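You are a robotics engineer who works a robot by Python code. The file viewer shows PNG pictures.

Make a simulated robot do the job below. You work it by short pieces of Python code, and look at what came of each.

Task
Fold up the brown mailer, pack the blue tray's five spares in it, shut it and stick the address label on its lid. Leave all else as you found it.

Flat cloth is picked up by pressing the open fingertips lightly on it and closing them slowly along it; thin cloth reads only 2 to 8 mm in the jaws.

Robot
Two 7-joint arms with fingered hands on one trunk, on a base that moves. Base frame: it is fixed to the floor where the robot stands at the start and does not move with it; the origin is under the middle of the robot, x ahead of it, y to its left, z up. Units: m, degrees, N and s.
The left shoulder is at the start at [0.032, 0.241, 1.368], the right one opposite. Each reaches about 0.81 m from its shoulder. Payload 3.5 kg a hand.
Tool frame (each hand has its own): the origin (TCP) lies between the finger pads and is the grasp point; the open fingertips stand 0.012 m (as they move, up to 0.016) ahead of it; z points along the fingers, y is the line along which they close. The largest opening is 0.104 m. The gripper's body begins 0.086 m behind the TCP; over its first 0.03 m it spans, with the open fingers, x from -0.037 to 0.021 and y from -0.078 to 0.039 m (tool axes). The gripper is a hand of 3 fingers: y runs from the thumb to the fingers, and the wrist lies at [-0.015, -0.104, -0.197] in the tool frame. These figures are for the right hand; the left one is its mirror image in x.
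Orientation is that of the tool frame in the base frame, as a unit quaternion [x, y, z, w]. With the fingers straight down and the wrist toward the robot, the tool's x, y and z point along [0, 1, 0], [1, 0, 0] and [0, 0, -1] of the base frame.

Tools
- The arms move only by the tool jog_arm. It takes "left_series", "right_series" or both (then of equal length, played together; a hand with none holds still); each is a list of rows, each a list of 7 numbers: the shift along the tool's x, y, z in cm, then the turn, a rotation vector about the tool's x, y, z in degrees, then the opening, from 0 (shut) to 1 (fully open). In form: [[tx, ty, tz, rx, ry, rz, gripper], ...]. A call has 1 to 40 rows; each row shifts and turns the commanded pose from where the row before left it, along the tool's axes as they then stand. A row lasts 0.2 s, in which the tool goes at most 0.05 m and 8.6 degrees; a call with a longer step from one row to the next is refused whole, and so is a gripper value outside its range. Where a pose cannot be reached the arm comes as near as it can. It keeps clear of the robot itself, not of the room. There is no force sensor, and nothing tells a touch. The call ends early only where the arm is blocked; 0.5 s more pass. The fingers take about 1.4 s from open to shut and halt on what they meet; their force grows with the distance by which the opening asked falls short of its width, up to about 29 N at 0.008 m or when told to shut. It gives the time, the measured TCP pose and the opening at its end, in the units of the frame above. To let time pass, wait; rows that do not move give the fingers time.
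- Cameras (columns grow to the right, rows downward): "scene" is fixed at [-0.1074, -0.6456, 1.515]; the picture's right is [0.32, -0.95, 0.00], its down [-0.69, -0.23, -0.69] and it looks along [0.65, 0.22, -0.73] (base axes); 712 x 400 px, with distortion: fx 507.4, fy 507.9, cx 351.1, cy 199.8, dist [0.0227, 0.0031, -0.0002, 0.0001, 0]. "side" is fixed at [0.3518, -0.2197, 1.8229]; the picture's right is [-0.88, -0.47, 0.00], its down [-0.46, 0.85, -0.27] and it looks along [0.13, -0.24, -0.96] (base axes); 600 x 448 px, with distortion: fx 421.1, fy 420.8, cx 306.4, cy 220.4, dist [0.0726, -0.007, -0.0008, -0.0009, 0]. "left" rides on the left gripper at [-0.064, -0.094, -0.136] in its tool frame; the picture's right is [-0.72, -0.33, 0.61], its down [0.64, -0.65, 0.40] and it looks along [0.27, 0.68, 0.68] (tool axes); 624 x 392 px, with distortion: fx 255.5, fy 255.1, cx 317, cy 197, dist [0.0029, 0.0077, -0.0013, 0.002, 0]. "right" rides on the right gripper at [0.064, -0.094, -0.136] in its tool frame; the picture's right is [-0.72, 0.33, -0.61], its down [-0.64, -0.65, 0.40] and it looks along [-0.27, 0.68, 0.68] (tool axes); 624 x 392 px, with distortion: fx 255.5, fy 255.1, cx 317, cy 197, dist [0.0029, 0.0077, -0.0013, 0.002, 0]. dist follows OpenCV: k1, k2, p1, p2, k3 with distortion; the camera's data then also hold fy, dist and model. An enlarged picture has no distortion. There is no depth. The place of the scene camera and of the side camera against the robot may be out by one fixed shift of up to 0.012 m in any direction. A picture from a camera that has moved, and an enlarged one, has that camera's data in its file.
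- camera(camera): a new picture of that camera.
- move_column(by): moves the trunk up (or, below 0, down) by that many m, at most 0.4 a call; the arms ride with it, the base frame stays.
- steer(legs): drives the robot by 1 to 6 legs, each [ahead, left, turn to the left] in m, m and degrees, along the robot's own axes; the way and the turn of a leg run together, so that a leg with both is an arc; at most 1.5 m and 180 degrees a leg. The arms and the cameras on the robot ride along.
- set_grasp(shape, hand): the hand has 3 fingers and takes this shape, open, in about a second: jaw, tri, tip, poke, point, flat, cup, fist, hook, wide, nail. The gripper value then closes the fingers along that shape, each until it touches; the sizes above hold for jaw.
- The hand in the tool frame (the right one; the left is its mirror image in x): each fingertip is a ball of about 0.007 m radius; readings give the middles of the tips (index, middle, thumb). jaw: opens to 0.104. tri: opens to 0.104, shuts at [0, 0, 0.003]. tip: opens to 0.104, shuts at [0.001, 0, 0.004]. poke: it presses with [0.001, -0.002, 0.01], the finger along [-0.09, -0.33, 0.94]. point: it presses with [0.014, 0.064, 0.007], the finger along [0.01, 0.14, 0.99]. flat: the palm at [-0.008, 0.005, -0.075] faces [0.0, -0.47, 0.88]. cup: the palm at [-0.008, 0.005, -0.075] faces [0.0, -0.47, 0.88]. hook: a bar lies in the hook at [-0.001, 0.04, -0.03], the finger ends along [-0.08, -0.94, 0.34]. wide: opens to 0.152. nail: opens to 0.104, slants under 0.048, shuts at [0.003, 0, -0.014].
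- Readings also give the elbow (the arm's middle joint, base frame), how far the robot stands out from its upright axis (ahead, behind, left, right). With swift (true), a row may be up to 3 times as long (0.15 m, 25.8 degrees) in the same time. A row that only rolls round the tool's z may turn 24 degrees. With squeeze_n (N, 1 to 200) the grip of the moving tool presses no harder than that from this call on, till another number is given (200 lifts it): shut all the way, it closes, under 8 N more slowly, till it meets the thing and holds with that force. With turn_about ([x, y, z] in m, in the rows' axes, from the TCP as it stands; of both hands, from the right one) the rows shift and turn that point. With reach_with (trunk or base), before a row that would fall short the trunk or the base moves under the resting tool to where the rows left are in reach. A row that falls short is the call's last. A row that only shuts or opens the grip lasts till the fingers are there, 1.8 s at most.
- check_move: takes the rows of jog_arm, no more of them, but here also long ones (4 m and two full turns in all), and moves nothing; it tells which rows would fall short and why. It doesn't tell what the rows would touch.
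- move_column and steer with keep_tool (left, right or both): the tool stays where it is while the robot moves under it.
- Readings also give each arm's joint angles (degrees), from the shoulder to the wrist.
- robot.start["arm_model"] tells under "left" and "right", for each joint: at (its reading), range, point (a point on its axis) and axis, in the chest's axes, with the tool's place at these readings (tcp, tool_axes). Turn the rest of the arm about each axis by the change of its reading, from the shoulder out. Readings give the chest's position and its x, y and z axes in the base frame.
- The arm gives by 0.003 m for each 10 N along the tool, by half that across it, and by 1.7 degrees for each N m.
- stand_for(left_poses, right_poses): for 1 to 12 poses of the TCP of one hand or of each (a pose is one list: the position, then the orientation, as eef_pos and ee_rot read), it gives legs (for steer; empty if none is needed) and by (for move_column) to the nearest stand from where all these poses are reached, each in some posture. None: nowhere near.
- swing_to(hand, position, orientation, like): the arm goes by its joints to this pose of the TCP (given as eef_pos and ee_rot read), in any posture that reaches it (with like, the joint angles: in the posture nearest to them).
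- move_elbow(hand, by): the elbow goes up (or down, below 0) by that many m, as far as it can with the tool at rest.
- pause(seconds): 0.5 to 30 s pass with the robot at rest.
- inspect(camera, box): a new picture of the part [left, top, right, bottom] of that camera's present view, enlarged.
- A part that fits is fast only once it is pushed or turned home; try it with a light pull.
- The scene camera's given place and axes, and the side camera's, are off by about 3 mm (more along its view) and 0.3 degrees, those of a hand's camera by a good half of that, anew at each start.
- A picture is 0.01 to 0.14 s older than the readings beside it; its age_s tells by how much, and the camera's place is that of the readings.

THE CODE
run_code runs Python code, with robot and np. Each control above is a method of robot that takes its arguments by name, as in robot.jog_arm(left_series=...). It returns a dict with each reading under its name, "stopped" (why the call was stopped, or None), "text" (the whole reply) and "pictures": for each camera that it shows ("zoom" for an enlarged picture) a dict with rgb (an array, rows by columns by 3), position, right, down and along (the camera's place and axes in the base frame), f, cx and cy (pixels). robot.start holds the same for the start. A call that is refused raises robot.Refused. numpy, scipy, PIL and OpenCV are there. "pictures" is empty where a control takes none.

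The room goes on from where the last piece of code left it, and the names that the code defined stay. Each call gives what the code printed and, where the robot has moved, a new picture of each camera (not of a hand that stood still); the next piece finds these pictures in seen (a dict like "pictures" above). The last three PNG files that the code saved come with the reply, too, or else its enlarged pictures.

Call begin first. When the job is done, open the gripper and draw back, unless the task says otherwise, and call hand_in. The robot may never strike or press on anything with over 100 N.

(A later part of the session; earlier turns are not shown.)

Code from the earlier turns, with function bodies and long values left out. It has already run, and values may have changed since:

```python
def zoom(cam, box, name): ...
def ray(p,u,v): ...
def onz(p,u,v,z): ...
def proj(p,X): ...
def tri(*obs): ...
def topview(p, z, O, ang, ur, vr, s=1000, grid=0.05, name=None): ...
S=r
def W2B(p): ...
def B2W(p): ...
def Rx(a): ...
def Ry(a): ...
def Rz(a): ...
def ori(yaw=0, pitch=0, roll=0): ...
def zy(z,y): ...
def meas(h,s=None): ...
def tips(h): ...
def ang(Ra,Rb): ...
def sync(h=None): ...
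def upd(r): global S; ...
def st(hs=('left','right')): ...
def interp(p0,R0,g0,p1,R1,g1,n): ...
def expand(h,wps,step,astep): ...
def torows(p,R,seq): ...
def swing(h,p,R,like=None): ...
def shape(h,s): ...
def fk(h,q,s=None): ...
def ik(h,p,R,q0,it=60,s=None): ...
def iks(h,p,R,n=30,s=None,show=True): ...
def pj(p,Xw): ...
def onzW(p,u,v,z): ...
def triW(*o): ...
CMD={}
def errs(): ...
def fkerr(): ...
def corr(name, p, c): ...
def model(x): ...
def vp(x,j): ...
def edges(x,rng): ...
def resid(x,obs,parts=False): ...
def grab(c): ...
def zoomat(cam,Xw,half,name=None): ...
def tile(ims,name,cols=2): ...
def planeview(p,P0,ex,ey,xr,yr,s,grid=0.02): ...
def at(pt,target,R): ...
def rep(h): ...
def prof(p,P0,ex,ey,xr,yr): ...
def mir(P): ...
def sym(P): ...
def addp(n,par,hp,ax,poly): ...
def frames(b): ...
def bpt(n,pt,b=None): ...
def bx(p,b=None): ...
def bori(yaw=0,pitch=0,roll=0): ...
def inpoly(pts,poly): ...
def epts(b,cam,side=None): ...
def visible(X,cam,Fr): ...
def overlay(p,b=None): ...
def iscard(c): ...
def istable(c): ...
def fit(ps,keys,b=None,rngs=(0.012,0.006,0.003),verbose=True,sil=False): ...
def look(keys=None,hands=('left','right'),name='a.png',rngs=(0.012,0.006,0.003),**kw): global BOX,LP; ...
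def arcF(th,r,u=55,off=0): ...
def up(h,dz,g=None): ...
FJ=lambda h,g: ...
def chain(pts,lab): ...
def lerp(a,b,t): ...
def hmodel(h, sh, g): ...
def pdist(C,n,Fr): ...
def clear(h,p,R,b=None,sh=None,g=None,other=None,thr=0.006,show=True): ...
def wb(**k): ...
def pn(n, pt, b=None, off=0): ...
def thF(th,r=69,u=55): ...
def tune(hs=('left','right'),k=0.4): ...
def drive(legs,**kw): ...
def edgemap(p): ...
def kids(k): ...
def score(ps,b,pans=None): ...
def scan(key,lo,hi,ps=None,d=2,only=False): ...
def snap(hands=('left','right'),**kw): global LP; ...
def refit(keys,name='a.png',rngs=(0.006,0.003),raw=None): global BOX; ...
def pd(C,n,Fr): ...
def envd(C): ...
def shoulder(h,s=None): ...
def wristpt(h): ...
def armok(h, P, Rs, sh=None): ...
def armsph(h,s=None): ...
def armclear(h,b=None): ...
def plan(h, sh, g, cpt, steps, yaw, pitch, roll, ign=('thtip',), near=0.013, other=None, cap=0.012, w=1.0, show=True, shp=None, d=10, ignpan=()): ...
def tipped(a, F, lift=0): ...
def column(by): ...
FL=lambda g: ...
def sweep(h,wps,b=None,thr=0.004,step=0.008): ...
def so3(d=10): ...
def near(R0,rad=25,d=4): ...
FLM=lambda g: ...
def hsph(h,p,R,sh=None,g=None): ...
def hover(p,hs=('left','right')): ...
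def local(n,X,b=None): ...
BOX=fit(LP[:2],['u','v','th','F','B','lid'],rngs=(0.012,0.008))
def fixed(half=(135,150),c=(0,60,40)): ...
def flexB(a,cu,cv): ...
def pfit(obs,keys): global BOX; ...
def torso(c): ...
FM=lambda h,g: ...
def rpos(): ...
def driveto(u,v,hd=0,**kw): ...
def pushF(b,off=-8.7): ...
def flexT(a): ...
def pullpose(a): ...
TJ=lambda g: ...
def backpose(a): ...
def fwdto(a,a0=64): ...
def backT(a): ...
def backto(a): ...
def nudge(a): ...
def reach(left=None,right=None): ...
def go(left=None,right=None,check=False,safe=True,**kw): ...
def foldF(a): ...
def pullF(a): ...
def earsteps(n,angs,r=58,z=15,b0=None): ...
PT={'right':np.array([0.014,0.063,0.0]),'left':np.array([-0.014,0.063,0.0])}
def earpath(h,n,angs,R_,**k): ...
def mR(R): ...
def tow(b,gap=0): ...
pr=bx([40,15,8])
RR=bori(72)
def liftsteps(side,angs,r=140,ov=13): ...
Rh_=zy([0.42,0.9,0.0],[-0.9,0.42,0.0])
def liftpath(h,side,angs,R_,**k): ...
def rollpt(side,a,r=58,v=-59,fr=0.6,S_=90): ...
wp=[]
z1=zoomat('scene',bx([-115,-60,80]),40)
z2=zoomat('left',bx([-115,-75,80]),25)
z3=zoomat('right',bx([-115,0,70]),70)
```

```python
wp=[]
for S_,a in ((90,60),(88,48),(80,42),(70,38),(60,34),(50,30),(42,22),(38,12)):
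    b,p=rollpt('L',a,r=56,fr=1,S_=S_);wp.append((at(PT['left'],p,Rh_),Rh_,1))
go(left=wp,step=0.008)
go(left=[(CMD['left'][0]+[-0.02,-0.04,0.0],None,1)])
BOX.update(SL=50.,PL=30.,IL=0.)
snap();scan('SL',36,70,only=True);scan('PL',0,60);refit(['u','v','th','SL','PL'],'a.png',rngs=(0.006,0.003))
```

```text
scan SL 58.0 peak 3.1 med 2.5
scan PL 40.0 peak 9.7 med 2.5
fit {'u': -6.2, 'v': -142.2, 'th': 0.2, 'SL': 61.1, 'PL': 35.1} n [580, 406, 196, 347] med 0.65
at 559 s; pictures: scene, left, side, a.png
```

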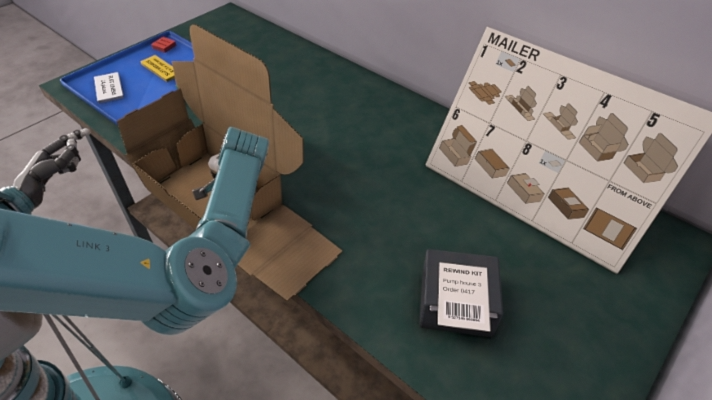

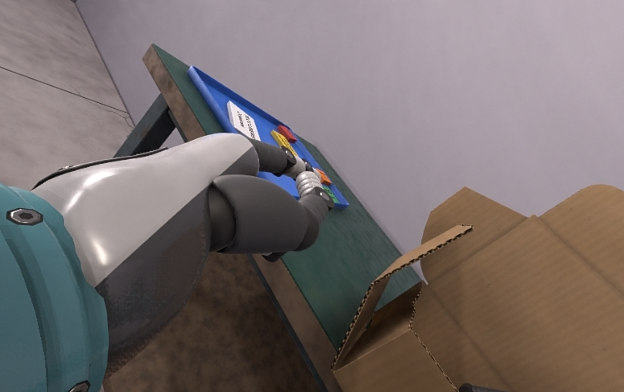

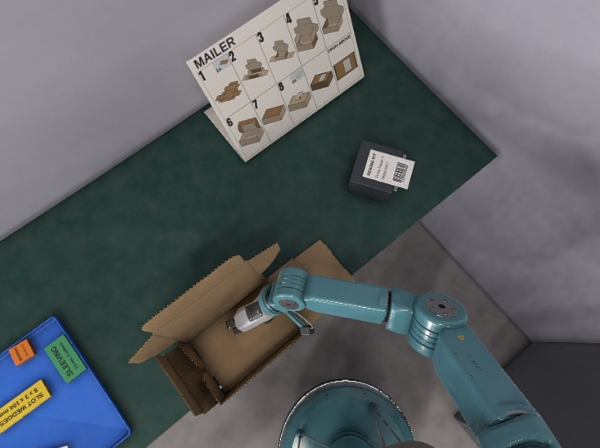

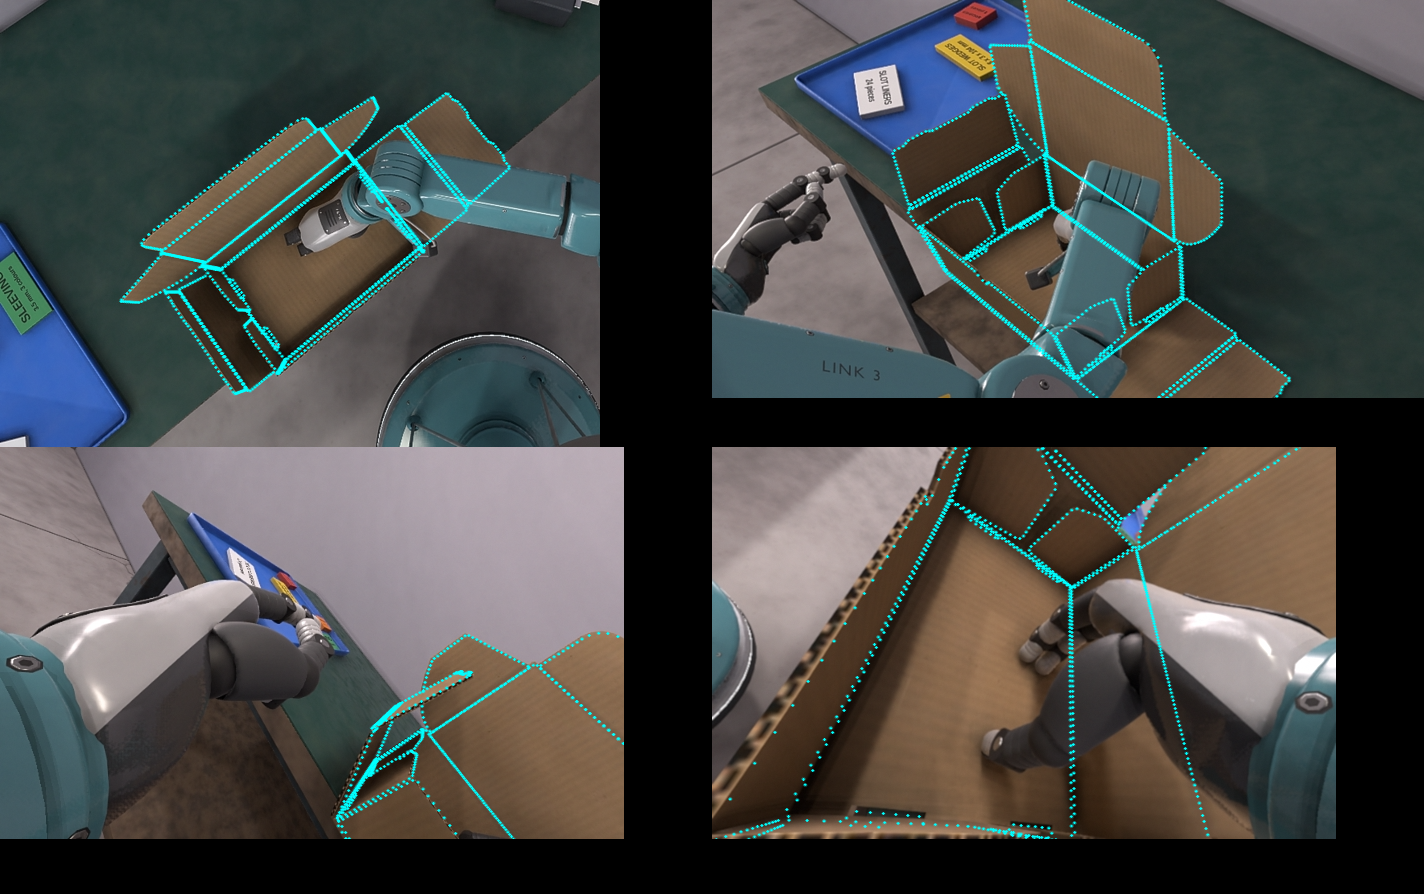

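```python
def jawpts(h,g):
    s=1 if h=='right' else -1
    return np.array([-0.0025*s,0.007+0.052*g,0.0035]),np.array([0,-0.008-0.052*g,0.0025])
def rollpose(h,S_,P_,I_,zt=40,r=58,v=0,pitch=None,g=None,ovt=0.5,ovf=0.0,b0=None):
    side='R' if h=='right' else 'L';su=1 if side=='R' else -1
    b=dict(b0 or BOX);b.update({'S'+side:S_,'P'+side:P_,'I'+side:I_})
    Fp=pn('I'+side,(su*(208+r),v),b,-8.7+ovf);Tp=pn('S'+side,(su*(120.2+zt),v),b,-8.7+ovt)
    if pitch is None:
        d=Rz(-b['th'])@(Fp-Tp);pitch=np.degrees(np.arctan2(d[2],-su*d[0]));g=(np.linalg.norm(d)-0.015)/0.104
    R_=ori(su*90+b['th'],pitch,0);f,t=jawpts(h,g)
    return b,(at(f,Fp,R_),R_,float(g)),pitch
seqA=[(55,33,0,dict(pitch=42,g=0.75)),(61,35,0,dict(pitch=42,g=0.75)),(75,42,0,dict(pitch=42,g=0.75)),(90,50,0,dict(pitch=42,g=0.75)),(90,65,0,dict(pitch=42,g=0.75)),(90,78,0,dict(zt=42)),(90,90,0,dict(zt=42)),(90,98,8,dict(zt=42)),(90,98,22,dict(zt=40)),(90,98,37,dict(zt=36)),(90,98,52,dict(zt=30)),(90,85,78,dict(zt=26)),(90,90,90,dict(zt=24))]
wps=[]
for S_,P_,I_,k in seqA:
    b,w,pt=rollpose('left',S_,P_,I_,**k);wps.append(w)
    print((S_,P_,I_),np.round(w[0]*1000),'pitch %.0f g %.2f'%(pt,w[2]),clear('left',w[0],w[1],b,'jaw',w[2],thr=0.006,show=False))
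```

```text
(55, 33, 0) [-220. -145.  103.] pitch 42 g 0.75 [('IL', 'ixtip', 1.2), ('IL', 'md2', 0.2)]
(61, 35, 0) [-204. -145.  109.] pitch 42 g 0.75 [('IL', 'ixtip', 1.2), ('IL', 'mdtip', 0.4)]
(75, 42, 0) [-162. -145.  112.] pitch 42 g 0.75 [('IL', 'ixtip', 1.0), ('IL', 'mdtip', 0.2)]
(90, 50, 0) [-119. -145.  102.] pitch 42 g 0.75 [('IL', 'ixtip', 0.7), ('IL', 'mdtip', -0.0)]
(90, 65, 0) [-108. -145.   89.] pitch 42 g 0.75 [('IL', 'ixtip', 0.4), ('IL', 'mdtip', -0.2)]
(90, 78, 0) [-102. -145.   76.] pitch 41 g 0.75 [('eFL', 'thtip', 2.6), ('SL', 'thtip', 0.1), ('IL', 'ixtip', 0.2), ('IL', 'mdtip', -0.2)]
(90, 90, 0) [-100. -145.   70.] pitch 33 g 0.69 [('eFL', 'thtip', 2.4), ('SL', 'thtip', -0.2), ('IL', 'ixtip', 0.1), ('IL', 'mdtip', -0.3)]
(90, 98, 8) [ -99. -145.   61.] pitch 23 g 0.62 [('eFL', 'thtip', 2.0), ('SL', 'thtip', -0.8), ('IL', 'ixtip', -0.1), ('IL', 'mdtip', -0.3)]
(90, 98, 22) [-100. -145.   53.] pitch 15 g 0.55 [('eFL', 'thtip', 1.5), ('SL', 'thtip', -1.2), ('IL', 'ixtip', -0.3), ('IL', 'mdtip', -0.5)]
(90, 98, 37) [-104. -145.   45.] pitch 9 g 0.46 [('eFL', 'thtip', 0.9), ('SL', 'thtip', -1.6), ('IL', 'ixtip', -0.6), ('IL', 'mdtip', -0.6)]
(90, 98, 52) [-109. -145.   36.] pitch 5 g 0.35 [('eFL', 'thtip', 0.2), ('SL', 'thtip', -2.0), ('IL', 'ixtip', -0.9), ('IL', 'mdtip', -0.9)]
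(90, 85, 78) [-114. -145.   31.] pitch 4 g 0.24 [('eFL', 'thtip', -0.2), ('SL', 'thtip', -2.2), ('IL', 'ixtip', -1.3), ('IL', 'mdtip', -1.3)]
(90, 90, 90) [-122. -145.   28.] pitch -2 g 0.08 [('eFL', 'thtip', -0.8), ('eFL', 'ixtip', 4.5), ('eBL', 'thtip', 5.7), ('eBL', 'mdtip', -0.0), ('SL', 'thtip', -2.8), ('SL', 'ixtip', 5.0), ('SL', 'mdtip', 5.0), ('IL', 'thtip', 3.9), ('IL', 'ixtip', -1.7), ('IL', 'mdtip', -1.7)]
at 559 s; pictures: none, as the robot has not moved
```

```python
R1=ori(-20,50,35)
w0=wps[0]
wp=[(np.array([-0.27,-0.26,0.16]),zy([0.45,0.75,-0.45],[-0.3,0.6,0.5]),1),(np.array([-0.27,-0.22,0.17]),ori(-50,42,0),1)]
sweep('left',wp,thr=0.02)
go(left=wp,step=0.025)
shape('left','jaw')
wp=[(w0[0]+[-0.03,0,0.03],w0[1],w0[2]),(w0[0]+[-0.004,0,0],w0[1],w0[2])]
sweep('left',wp,thr=0.01)
print('env',min((envd(hsph('left',p,R_)[0])-hsph('left',p,R_)[1]).min() for p,R_,g in expand('left',wp+wps,0.01,4)))
go(left=wp+wps,check=True,step=0.045,astep=8.4)
go(left=wp,step=0.02);tune('left');rep('left');print(S['left_joint angles'])
```

```text
sweep {}
sweep {}
env 0.015282943569915924
['every row is in reach']
left err [ 0.8 -0.8  0.1] rot [-0.2 -0.  -0. ] tips [[-186.0, -152.3, 130.8], [-185.8, -135.5, 131.1], [-255.4, -145.9, 69.5]] w 0.077
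[65.1, 45.8, -94.2, 57.5, -6.1, 71.7, 57.7]
at 566 s; pictures: scene, left, side
```

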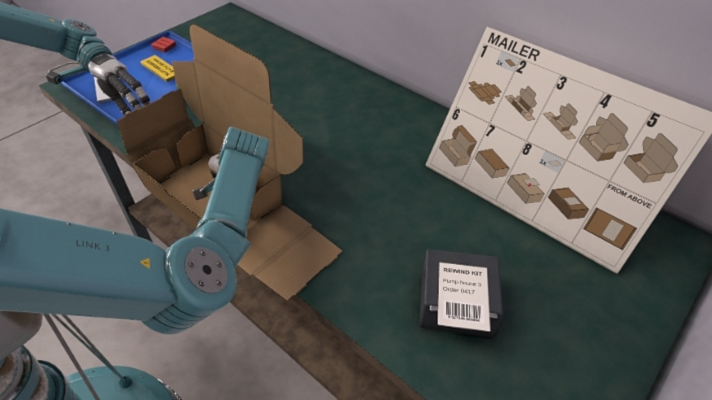

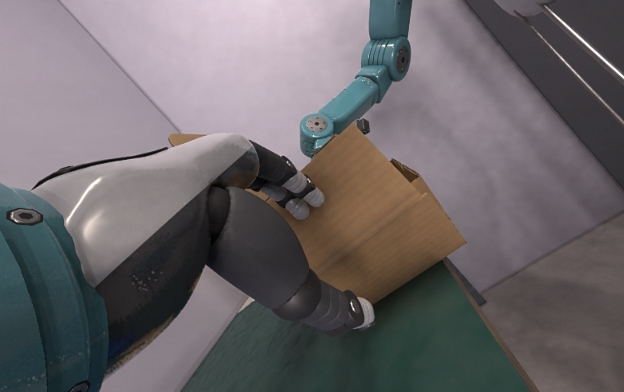

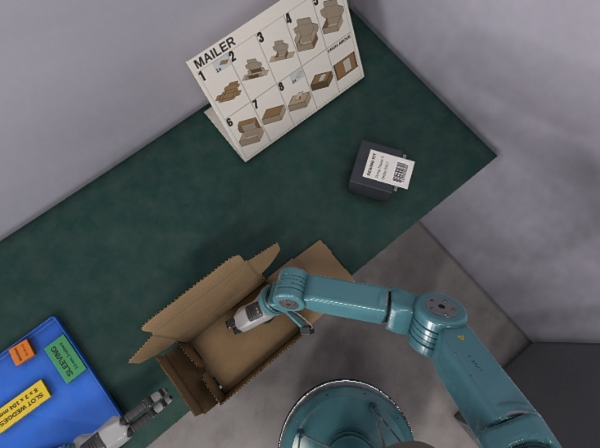

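```python
go(left=wps[:6],step=0.008,squeeze_n=15)
go(left=[wps[6]+(2,)]);rep('left')
BOX.update(SL=90.,PL=85.,IL=3.)
snap();scan('IL',-15,20);refit(['u','v','th','SL','PL','IL'],'a.png',rngs=(0.004,0.003))
z1=zoomat('scene',bx([-115,-70,80]),22);z2=zoomat('left',bx([-115,-75,80]),25)
tile([z1,z2],'b.png')
```

```text
left err [-2.4  1.2 -1. ] rot [-0.2 -0.2  0. ] tips [[-64.8, -149.1, 88.7], [-62.6, -132.8, 89.5], [-137.2, -143.8, 42.9]] w 0.0719
scan IL 5.0 peak 11.5 med 7.9
fit {'u': -6.2, 'v': -142.5, 'th': 0.2, 'SL': 89.8, 'PL': 76.7, 'IL': 13.8} n [530, 423, 254, 236] med 0.63
at 572 s; pictures: scene, left, side, a.png, b.png
```

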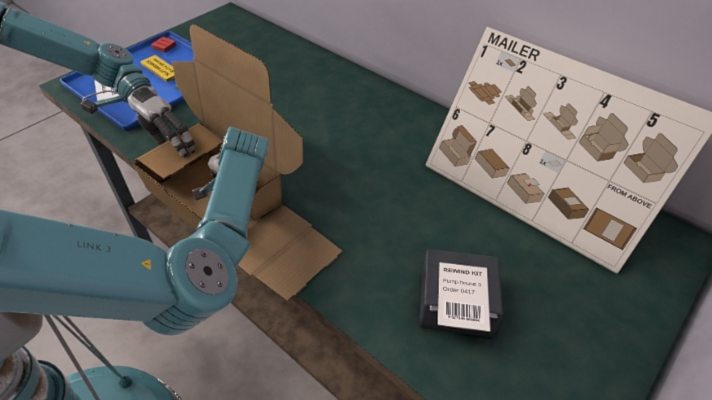

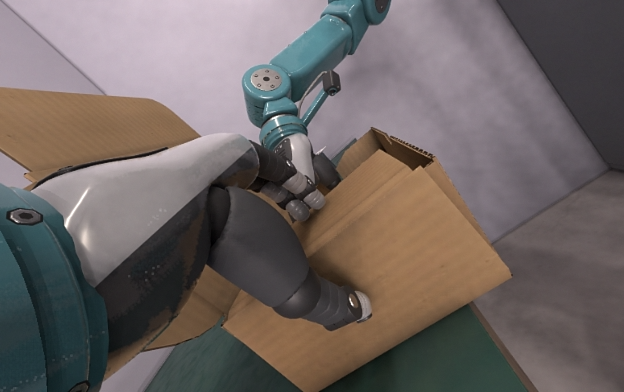

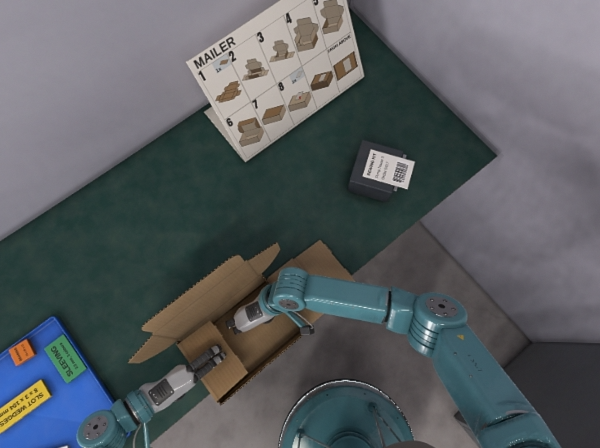

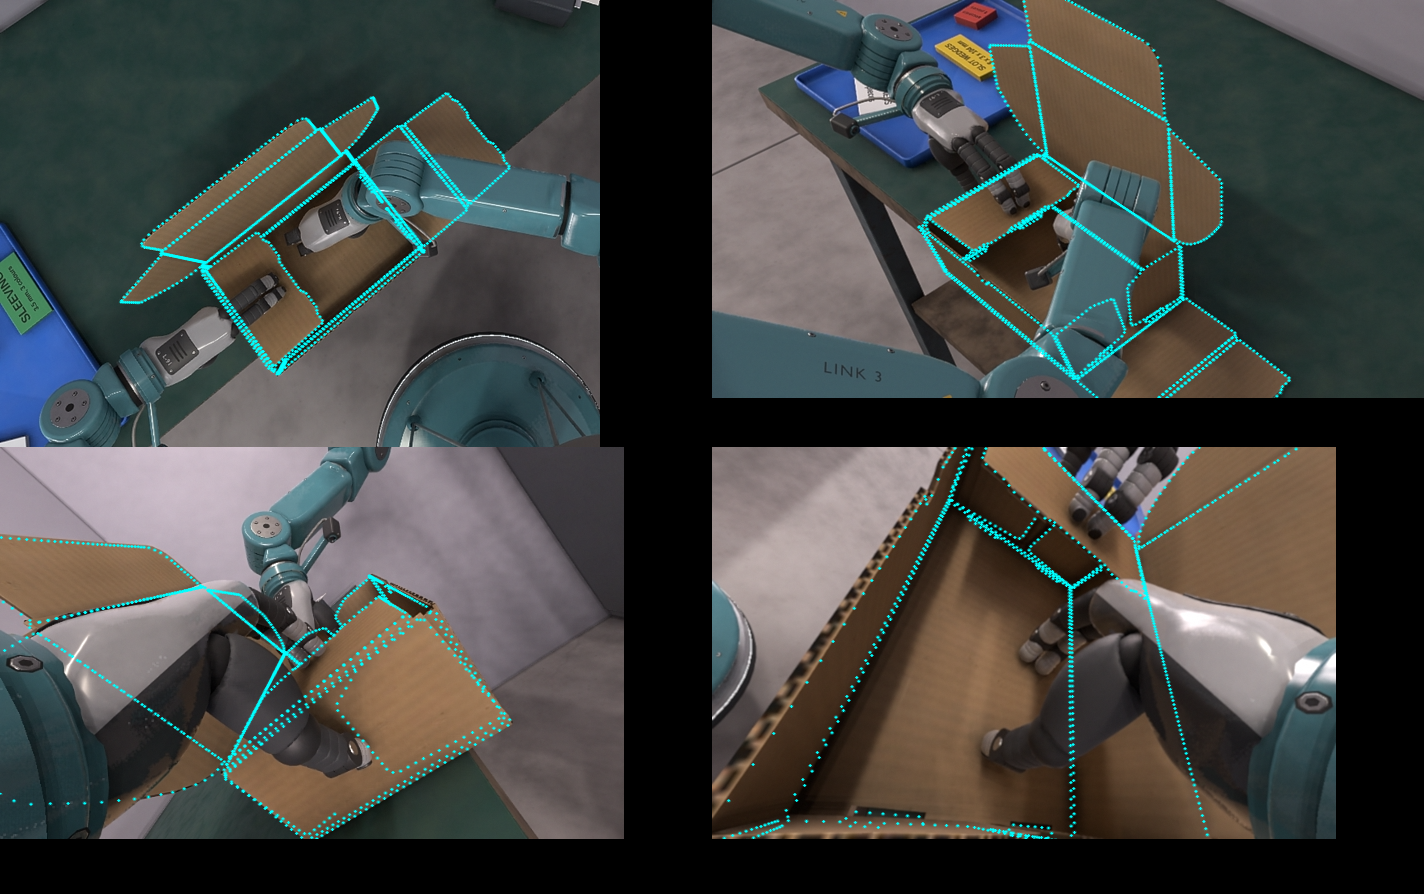

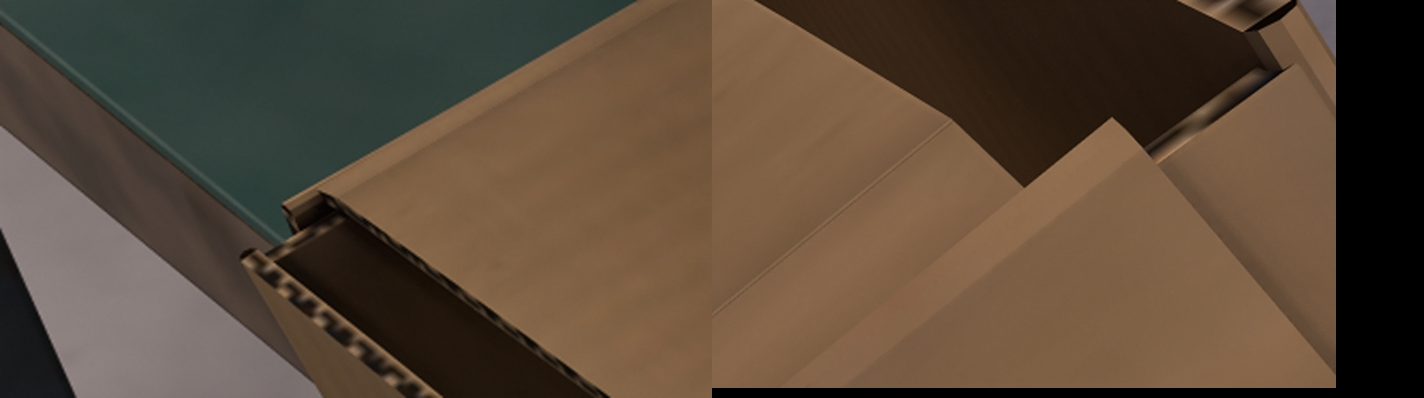

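```python
off=np.array([0.0018,0,0.0])
ww=[(w[0]+off,w[1],w[2],2) for w in wps[7:10]]
go(left=ww);rep('left')
BOX.update(SL=90.,PL=92.,IL=42.)
snap();scan('IL',15,60);refit(['u','v','th','SL','PL','IL'],'a.png',rngs=(0.004,0.003));refit(['B'],'a.png',rngs=(0.006,0.003))
z1=zoomat('scene',bx([-115,-70,80]),22);z2=zoomat('left',bx([-115,-75,80]),25)
tile([z1,z2],'b.png')
```

```text
left err [0.3 0.  0.9] rot [ 0.1 -0.1  0.1] tips [[-67.0, -150.5, 47.4], [-66.4, -133.8, 46.5], [-135.4, -144.4, 37.4]] w 0.055
scan IL 39.0 peak 10.9 med 8.1
fit {'u': -6.1, 'v': -142.4, 'th': 0.2, 'SL': 89.8, 'PL': 87.7, 'IL': 43.3} n [553, 421, 412, 246] med 0.60
fit {'B': 85.1} n [560, 420, 408, 246] med 0.60
at 574 s; pictures: scene, left, side, a.png, b.png
```

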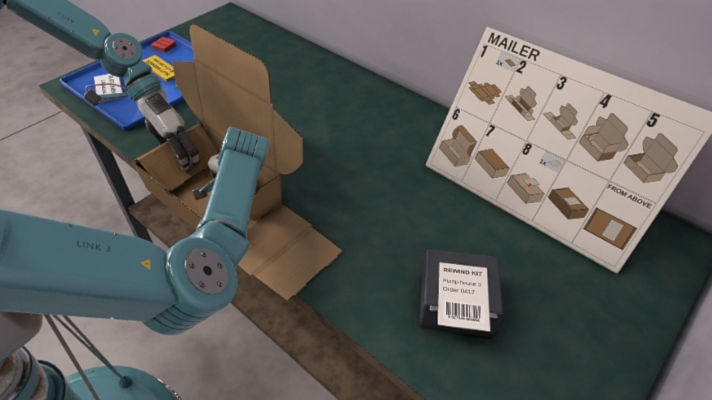

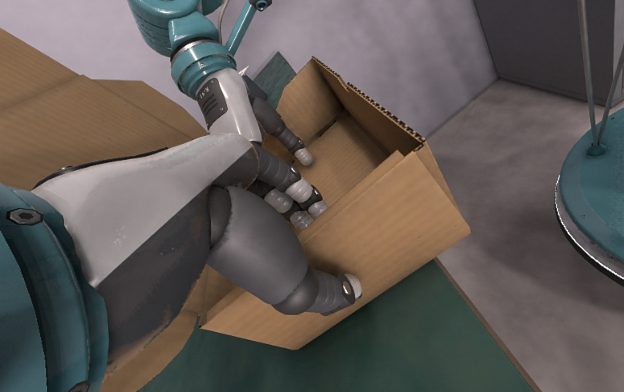

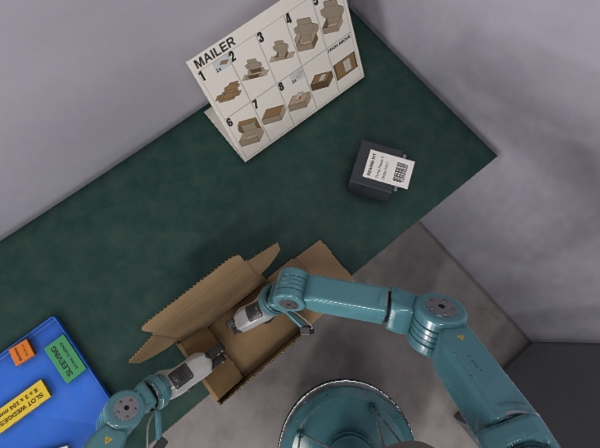

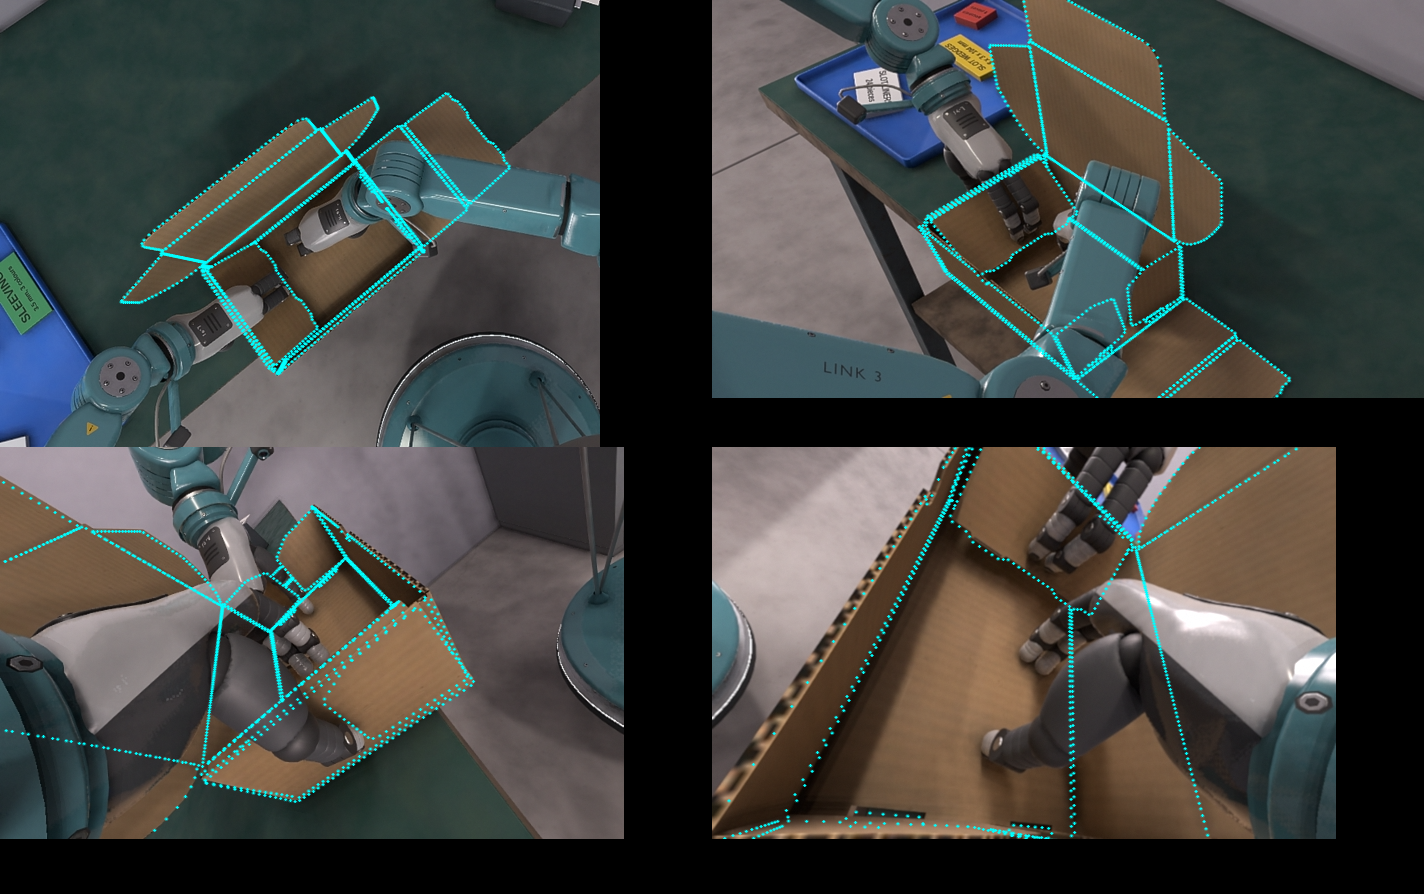

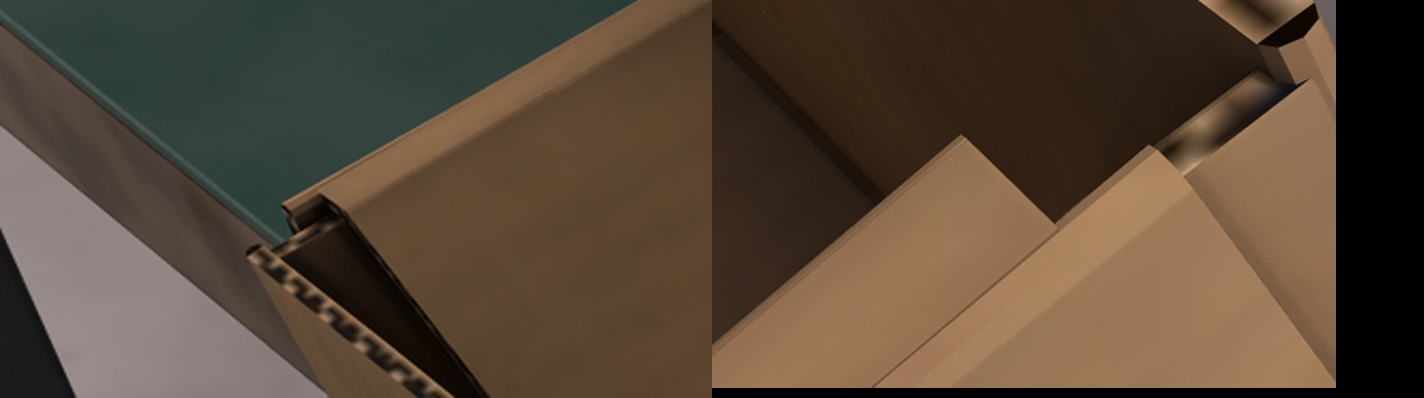

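```python
wq=[rollpose('left',90,88,60,zt=30)[1],rollpose('left',90,86,77,zt=27)[1]]
go(left=[(w[0]+off,w[1],w[2],2) for w in wq]);rep('left')
BOX.update(SL=90.,PL=86.,IL=76.)
snap();refit(['u','v','th','SL','IL'],'a.png',rngs=(0.004,0.003))
z1=zoomat('scene',bx([-115,-70,80]),22);z2=zoomat('right',bx([-105,-40,5]),35);z3=zoomat('scene',bx([-105,-10,10]),50)
tile([z1,z2,z3],'b.png')
```

```text
left err [-3.2  0.9  0.8] rot [0.2 0.2 0.2] tips [[-98.8, -150.0, 31.5], [-95.2, -133.4, 31.5], [-134.0, -144.3, 30.0]] w 0.0297
fit {'u': -5.7, 'v': -142.5, 'th': 0.3, 'SL': 89.8, 'IL': 77.1} n [541, 409, 372, 286] med 0.78
at 576 s; pictures: scene, left, side, a.png, b.png
```

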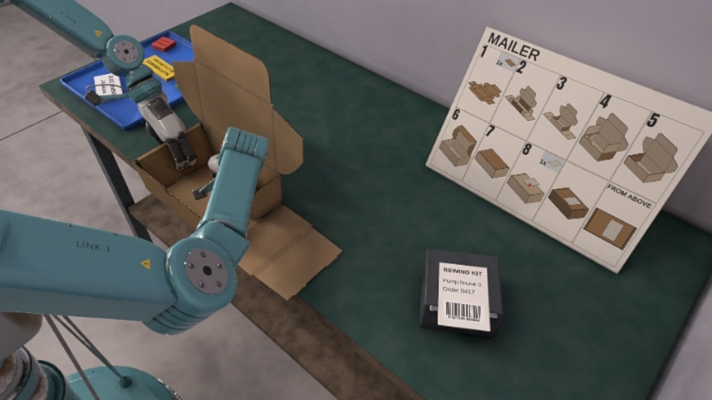

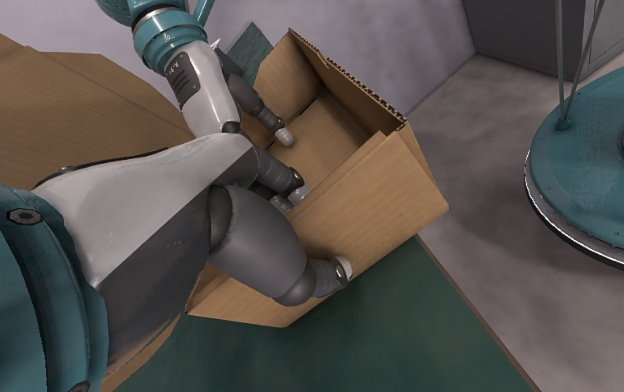

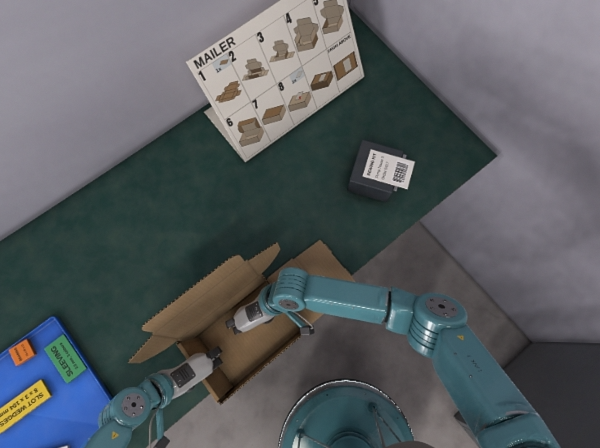

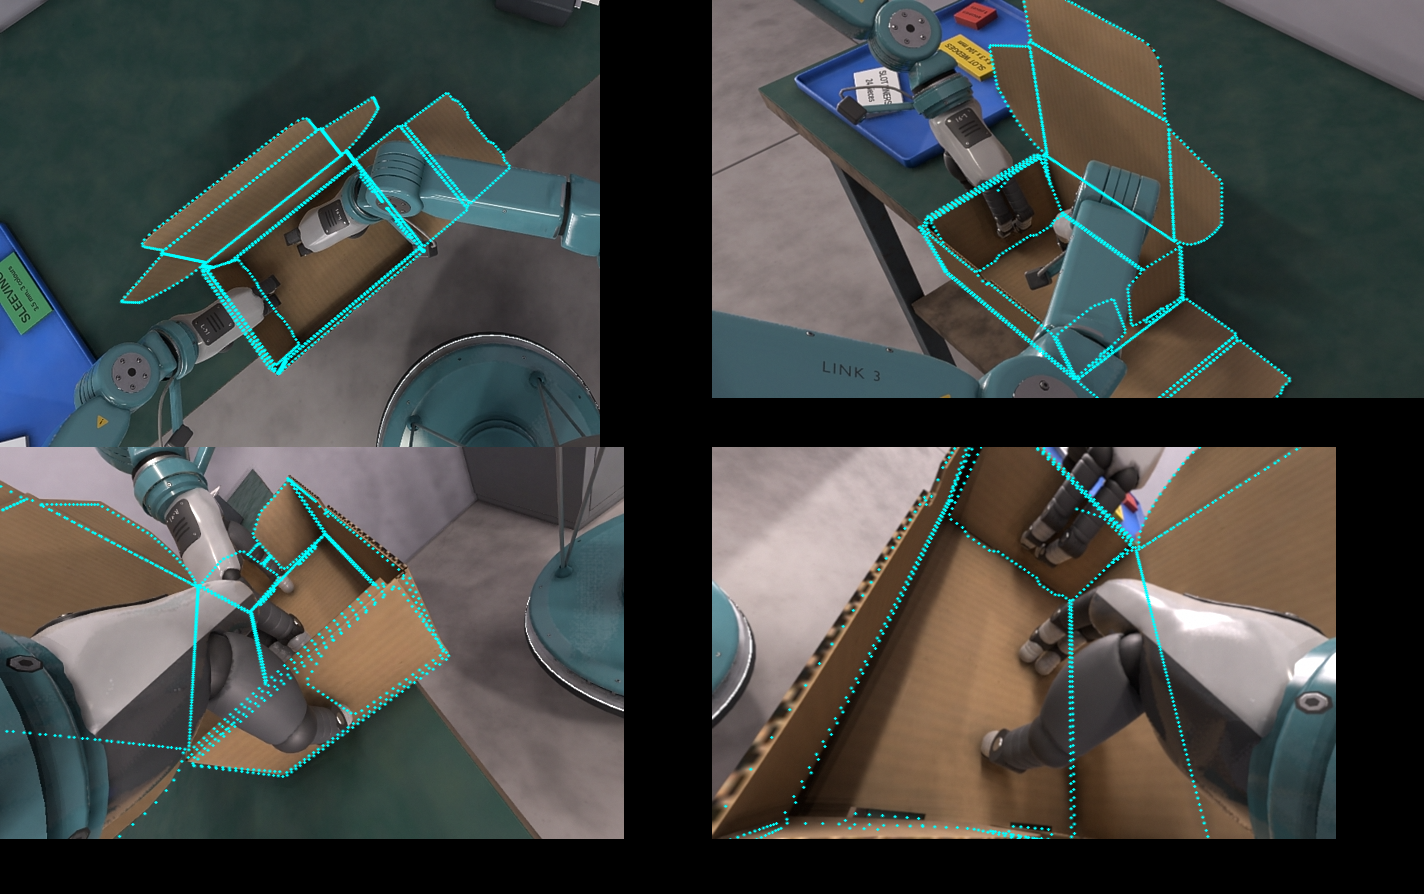

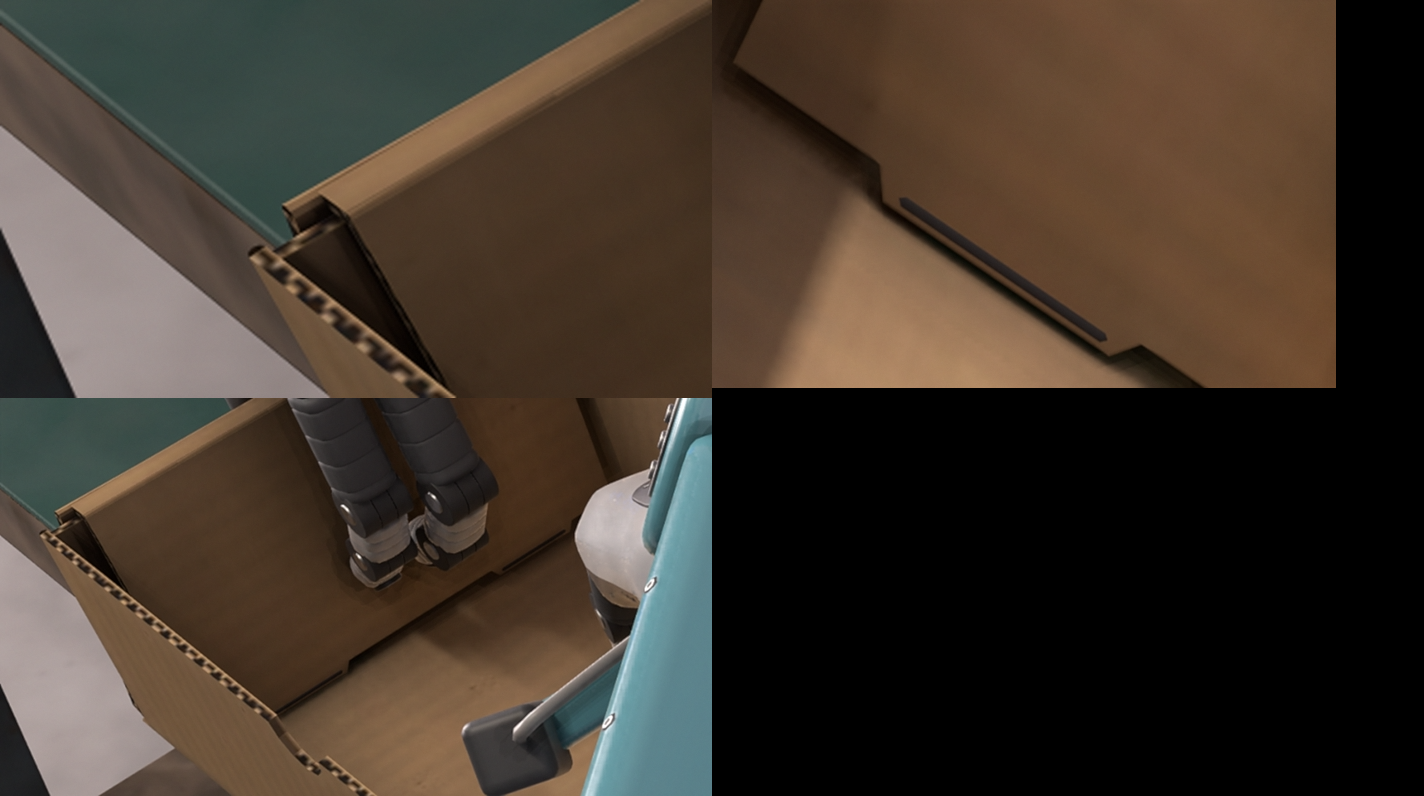

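```python
b0=wb(u=-6.0,th=0.2)
wq=[rollpose('left',90,80,91,zt=25,b0=b0)[1],rollpose('left',90,90,90,zt=24,b0=b0)[1]]
print(wq[0][2],wq[1][2])
go(left=[(wq[0][0],wq[0][1],wq[0][2],2)]);rep('left')
z1=zoomat('right',bx([-110,-40,5]),35)
go(left=[(wq[1][0],wq[1][1],wq[1][2],2)]);rep('left')
z2=zoomat('right',bx([-110,-40,5]),35);z3=zoomat('scene',bx([-110,0,10]),50);z4=zoomat('scene',bx([-115,-70,80]),22)
tile([z1,z2,z3,z4],'b.png')
```

```text
0.16819116185022884 0.08285725751985225
left err [-1.6  2.6  2.9] rot [0.1 0.  0.1] tips [[-102.0, -149.0, 30.5], [-101.4, -131.5, 29.8], [-133.7, -142.4, 30.1]] w 0.0249
left err [2.4 3.  4.1] rot [ 0.  -0.5  0.2] tips [[-102.7, -148.5, 29.4], [-103.7, -131.2, 29.5], [-133.9, -142.0, 30.1]] w 0.0244
at 577 s; pictures: scene, left, side, b.png
```

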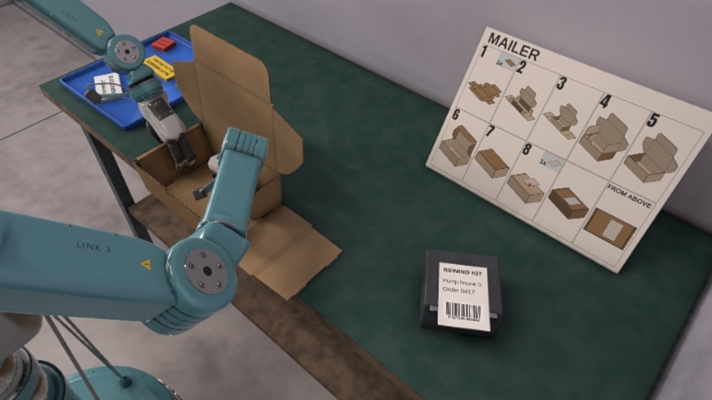

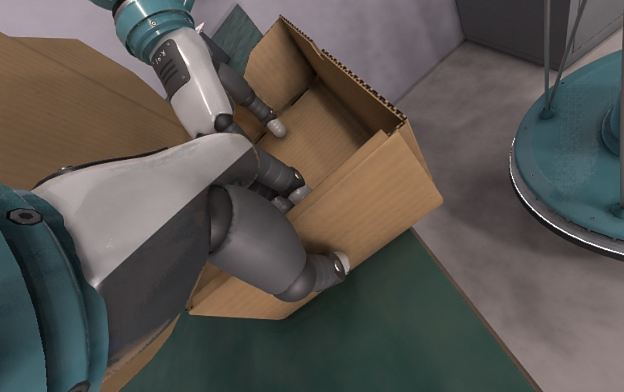

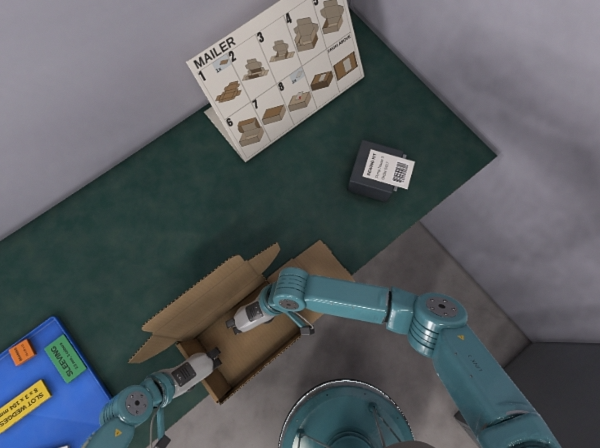

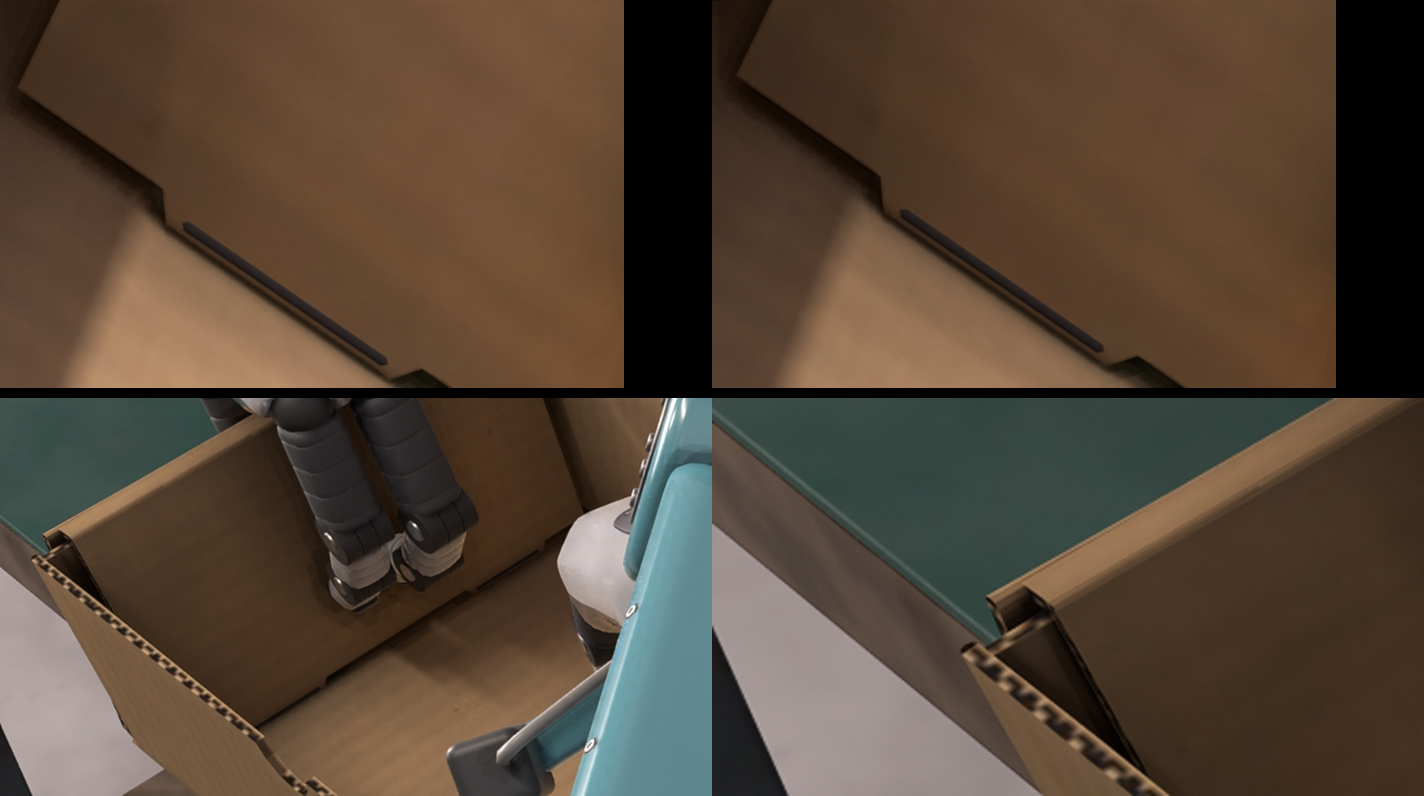

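```python
pm,Rm=meas('left');print(np.round(pm*1000,1),np.round(CMD['left'][0]*1000,1))
Rn=ori(-90+0.2,4,0)
p=np.array([-0.1222,pm[1],pm[2]+0.002])
go(left=[(p,Rn,0.0,3),(p,Rn,0.0,3)],squeeze_n=29);rep('left');rep('right')
z2=zoomat('right',bx([-110,-40,5]),35);z3=zoomat('scene',bx([-110,0,10]),50);z4=zoomat('scene',bx([-115,-70,80]),22);z1=zoomat('left',bx([-120,-30,0]),60)
tile([z1,z2,z3,z4],'b.png')
```

```text
[-119.5 -142.4   31.6] [-122.  -145.4   27.5]
left err [-2.1 -1.3 -0.4] rot [-0.3  0.2  0.2] tips [[-114.0, -146.6, 31.2], [-113.3, -133.0, 31.2], [-132.0, -142.8, 31.7]] w 0.0116
right err [0.3 1.3 4.9] rot [-0.   0.1 -0.1] tips [[-2.5, -120.8, 9.3], [1.7, -104.6, 10.3], [69.6, -138.1, 9.9]] w 0.0585
at 579 s; pictures: scene, left, side, b.png
```

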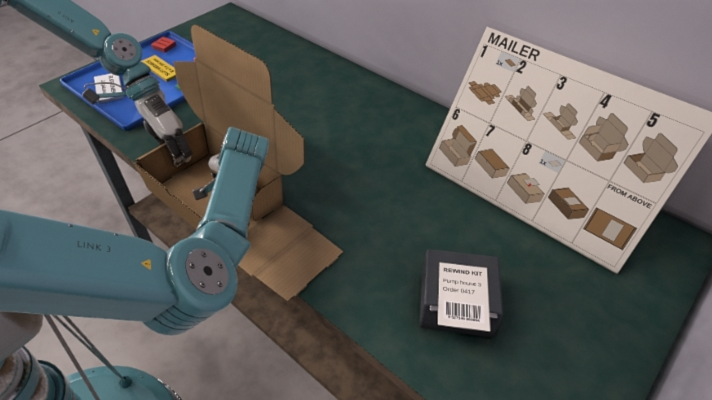

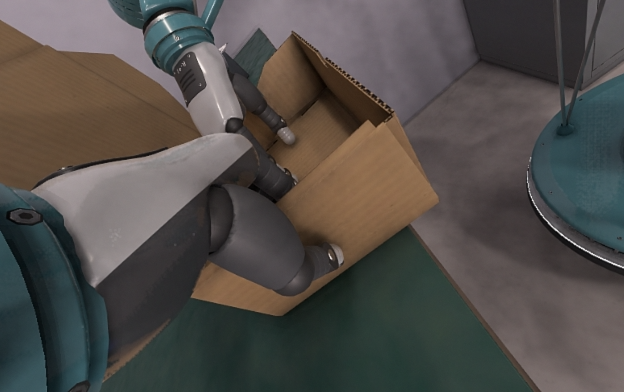

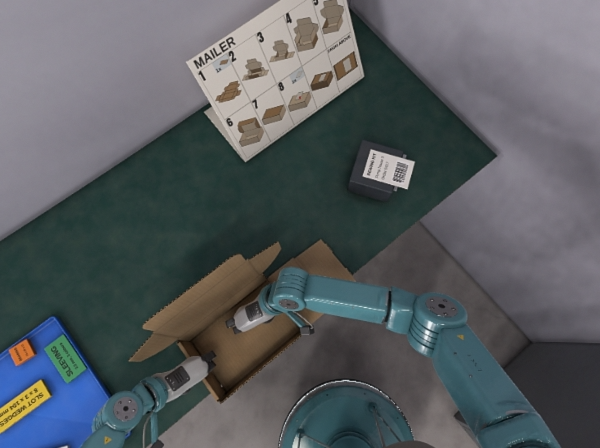

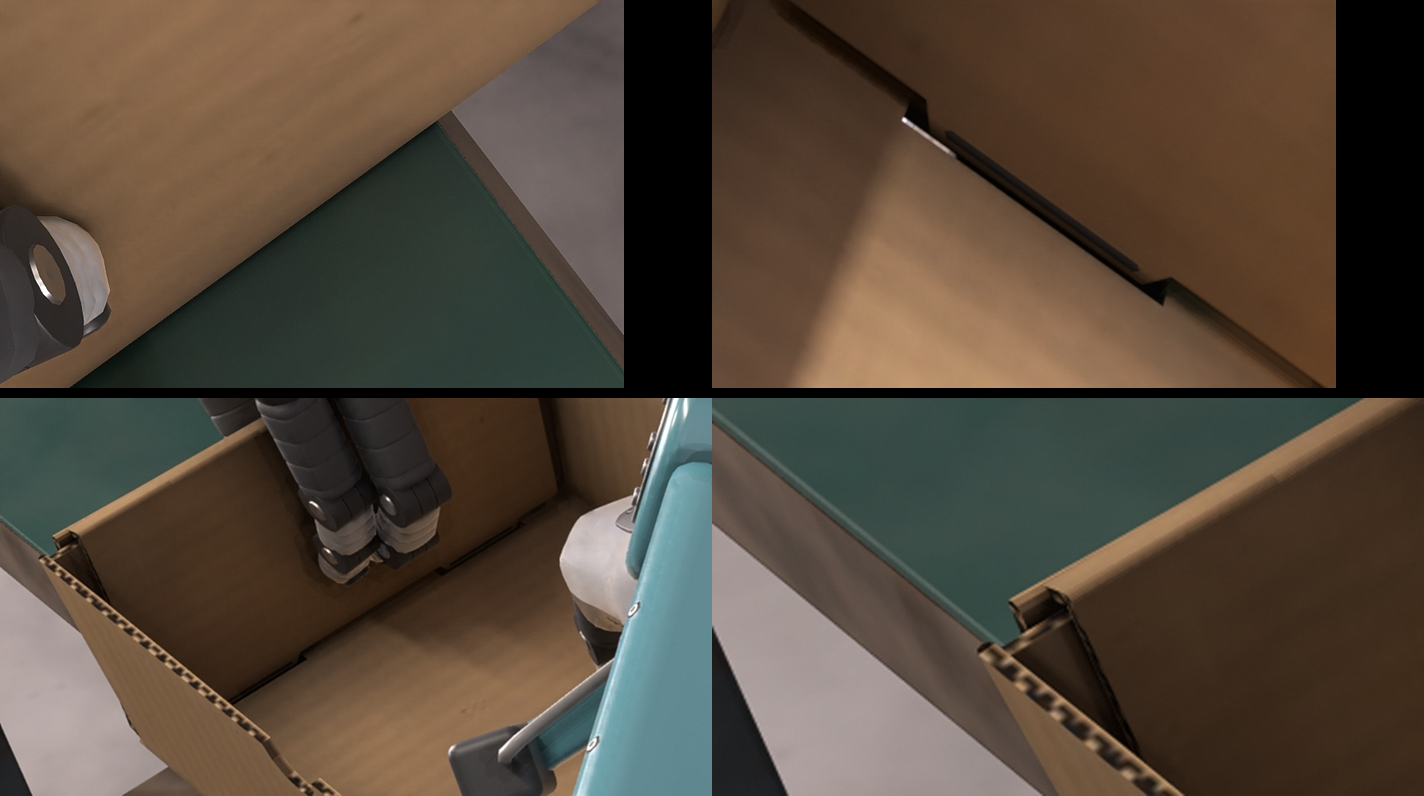

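```python
pm,Rm=meas('left')
p=CMD['left'][0]+[-0.0015,0,-0.007]
go(left=[(p,ori(-90+0.2,0,0),0.0,4)],squeeze_n=12);rep('left');rep('right')
z2=zoomat('right',bx([-110,-40,5]),35);z3=zoomat('scene',bx([-110,0,10]),50);z4=zoomat('scene',bx([-115,-70,80]),22);z1=zoomat('right',bx([-110,40,5]),35)
tile([z1,z2,z3,z4],'b.png')
```

```text
left err [0.  1.4 5.2] rot [-0.2 -0.3 -0.1] tips [[-113.4, -146.8, 28.8], [-111.8, -130.0, 29.4], [-132.3, -140.9, 30.8]] w 0.0126
right err [0.4 0.9 4.9] rot [ 0.1  0.1 -0.1] tips [[-2.7, -121.2, 9.1], [1.9, -104.9, 10.3], [70.5, -137.8, 9.7]] w 0.0588
at 580 s; pictures: scene, left, side, b.png
```

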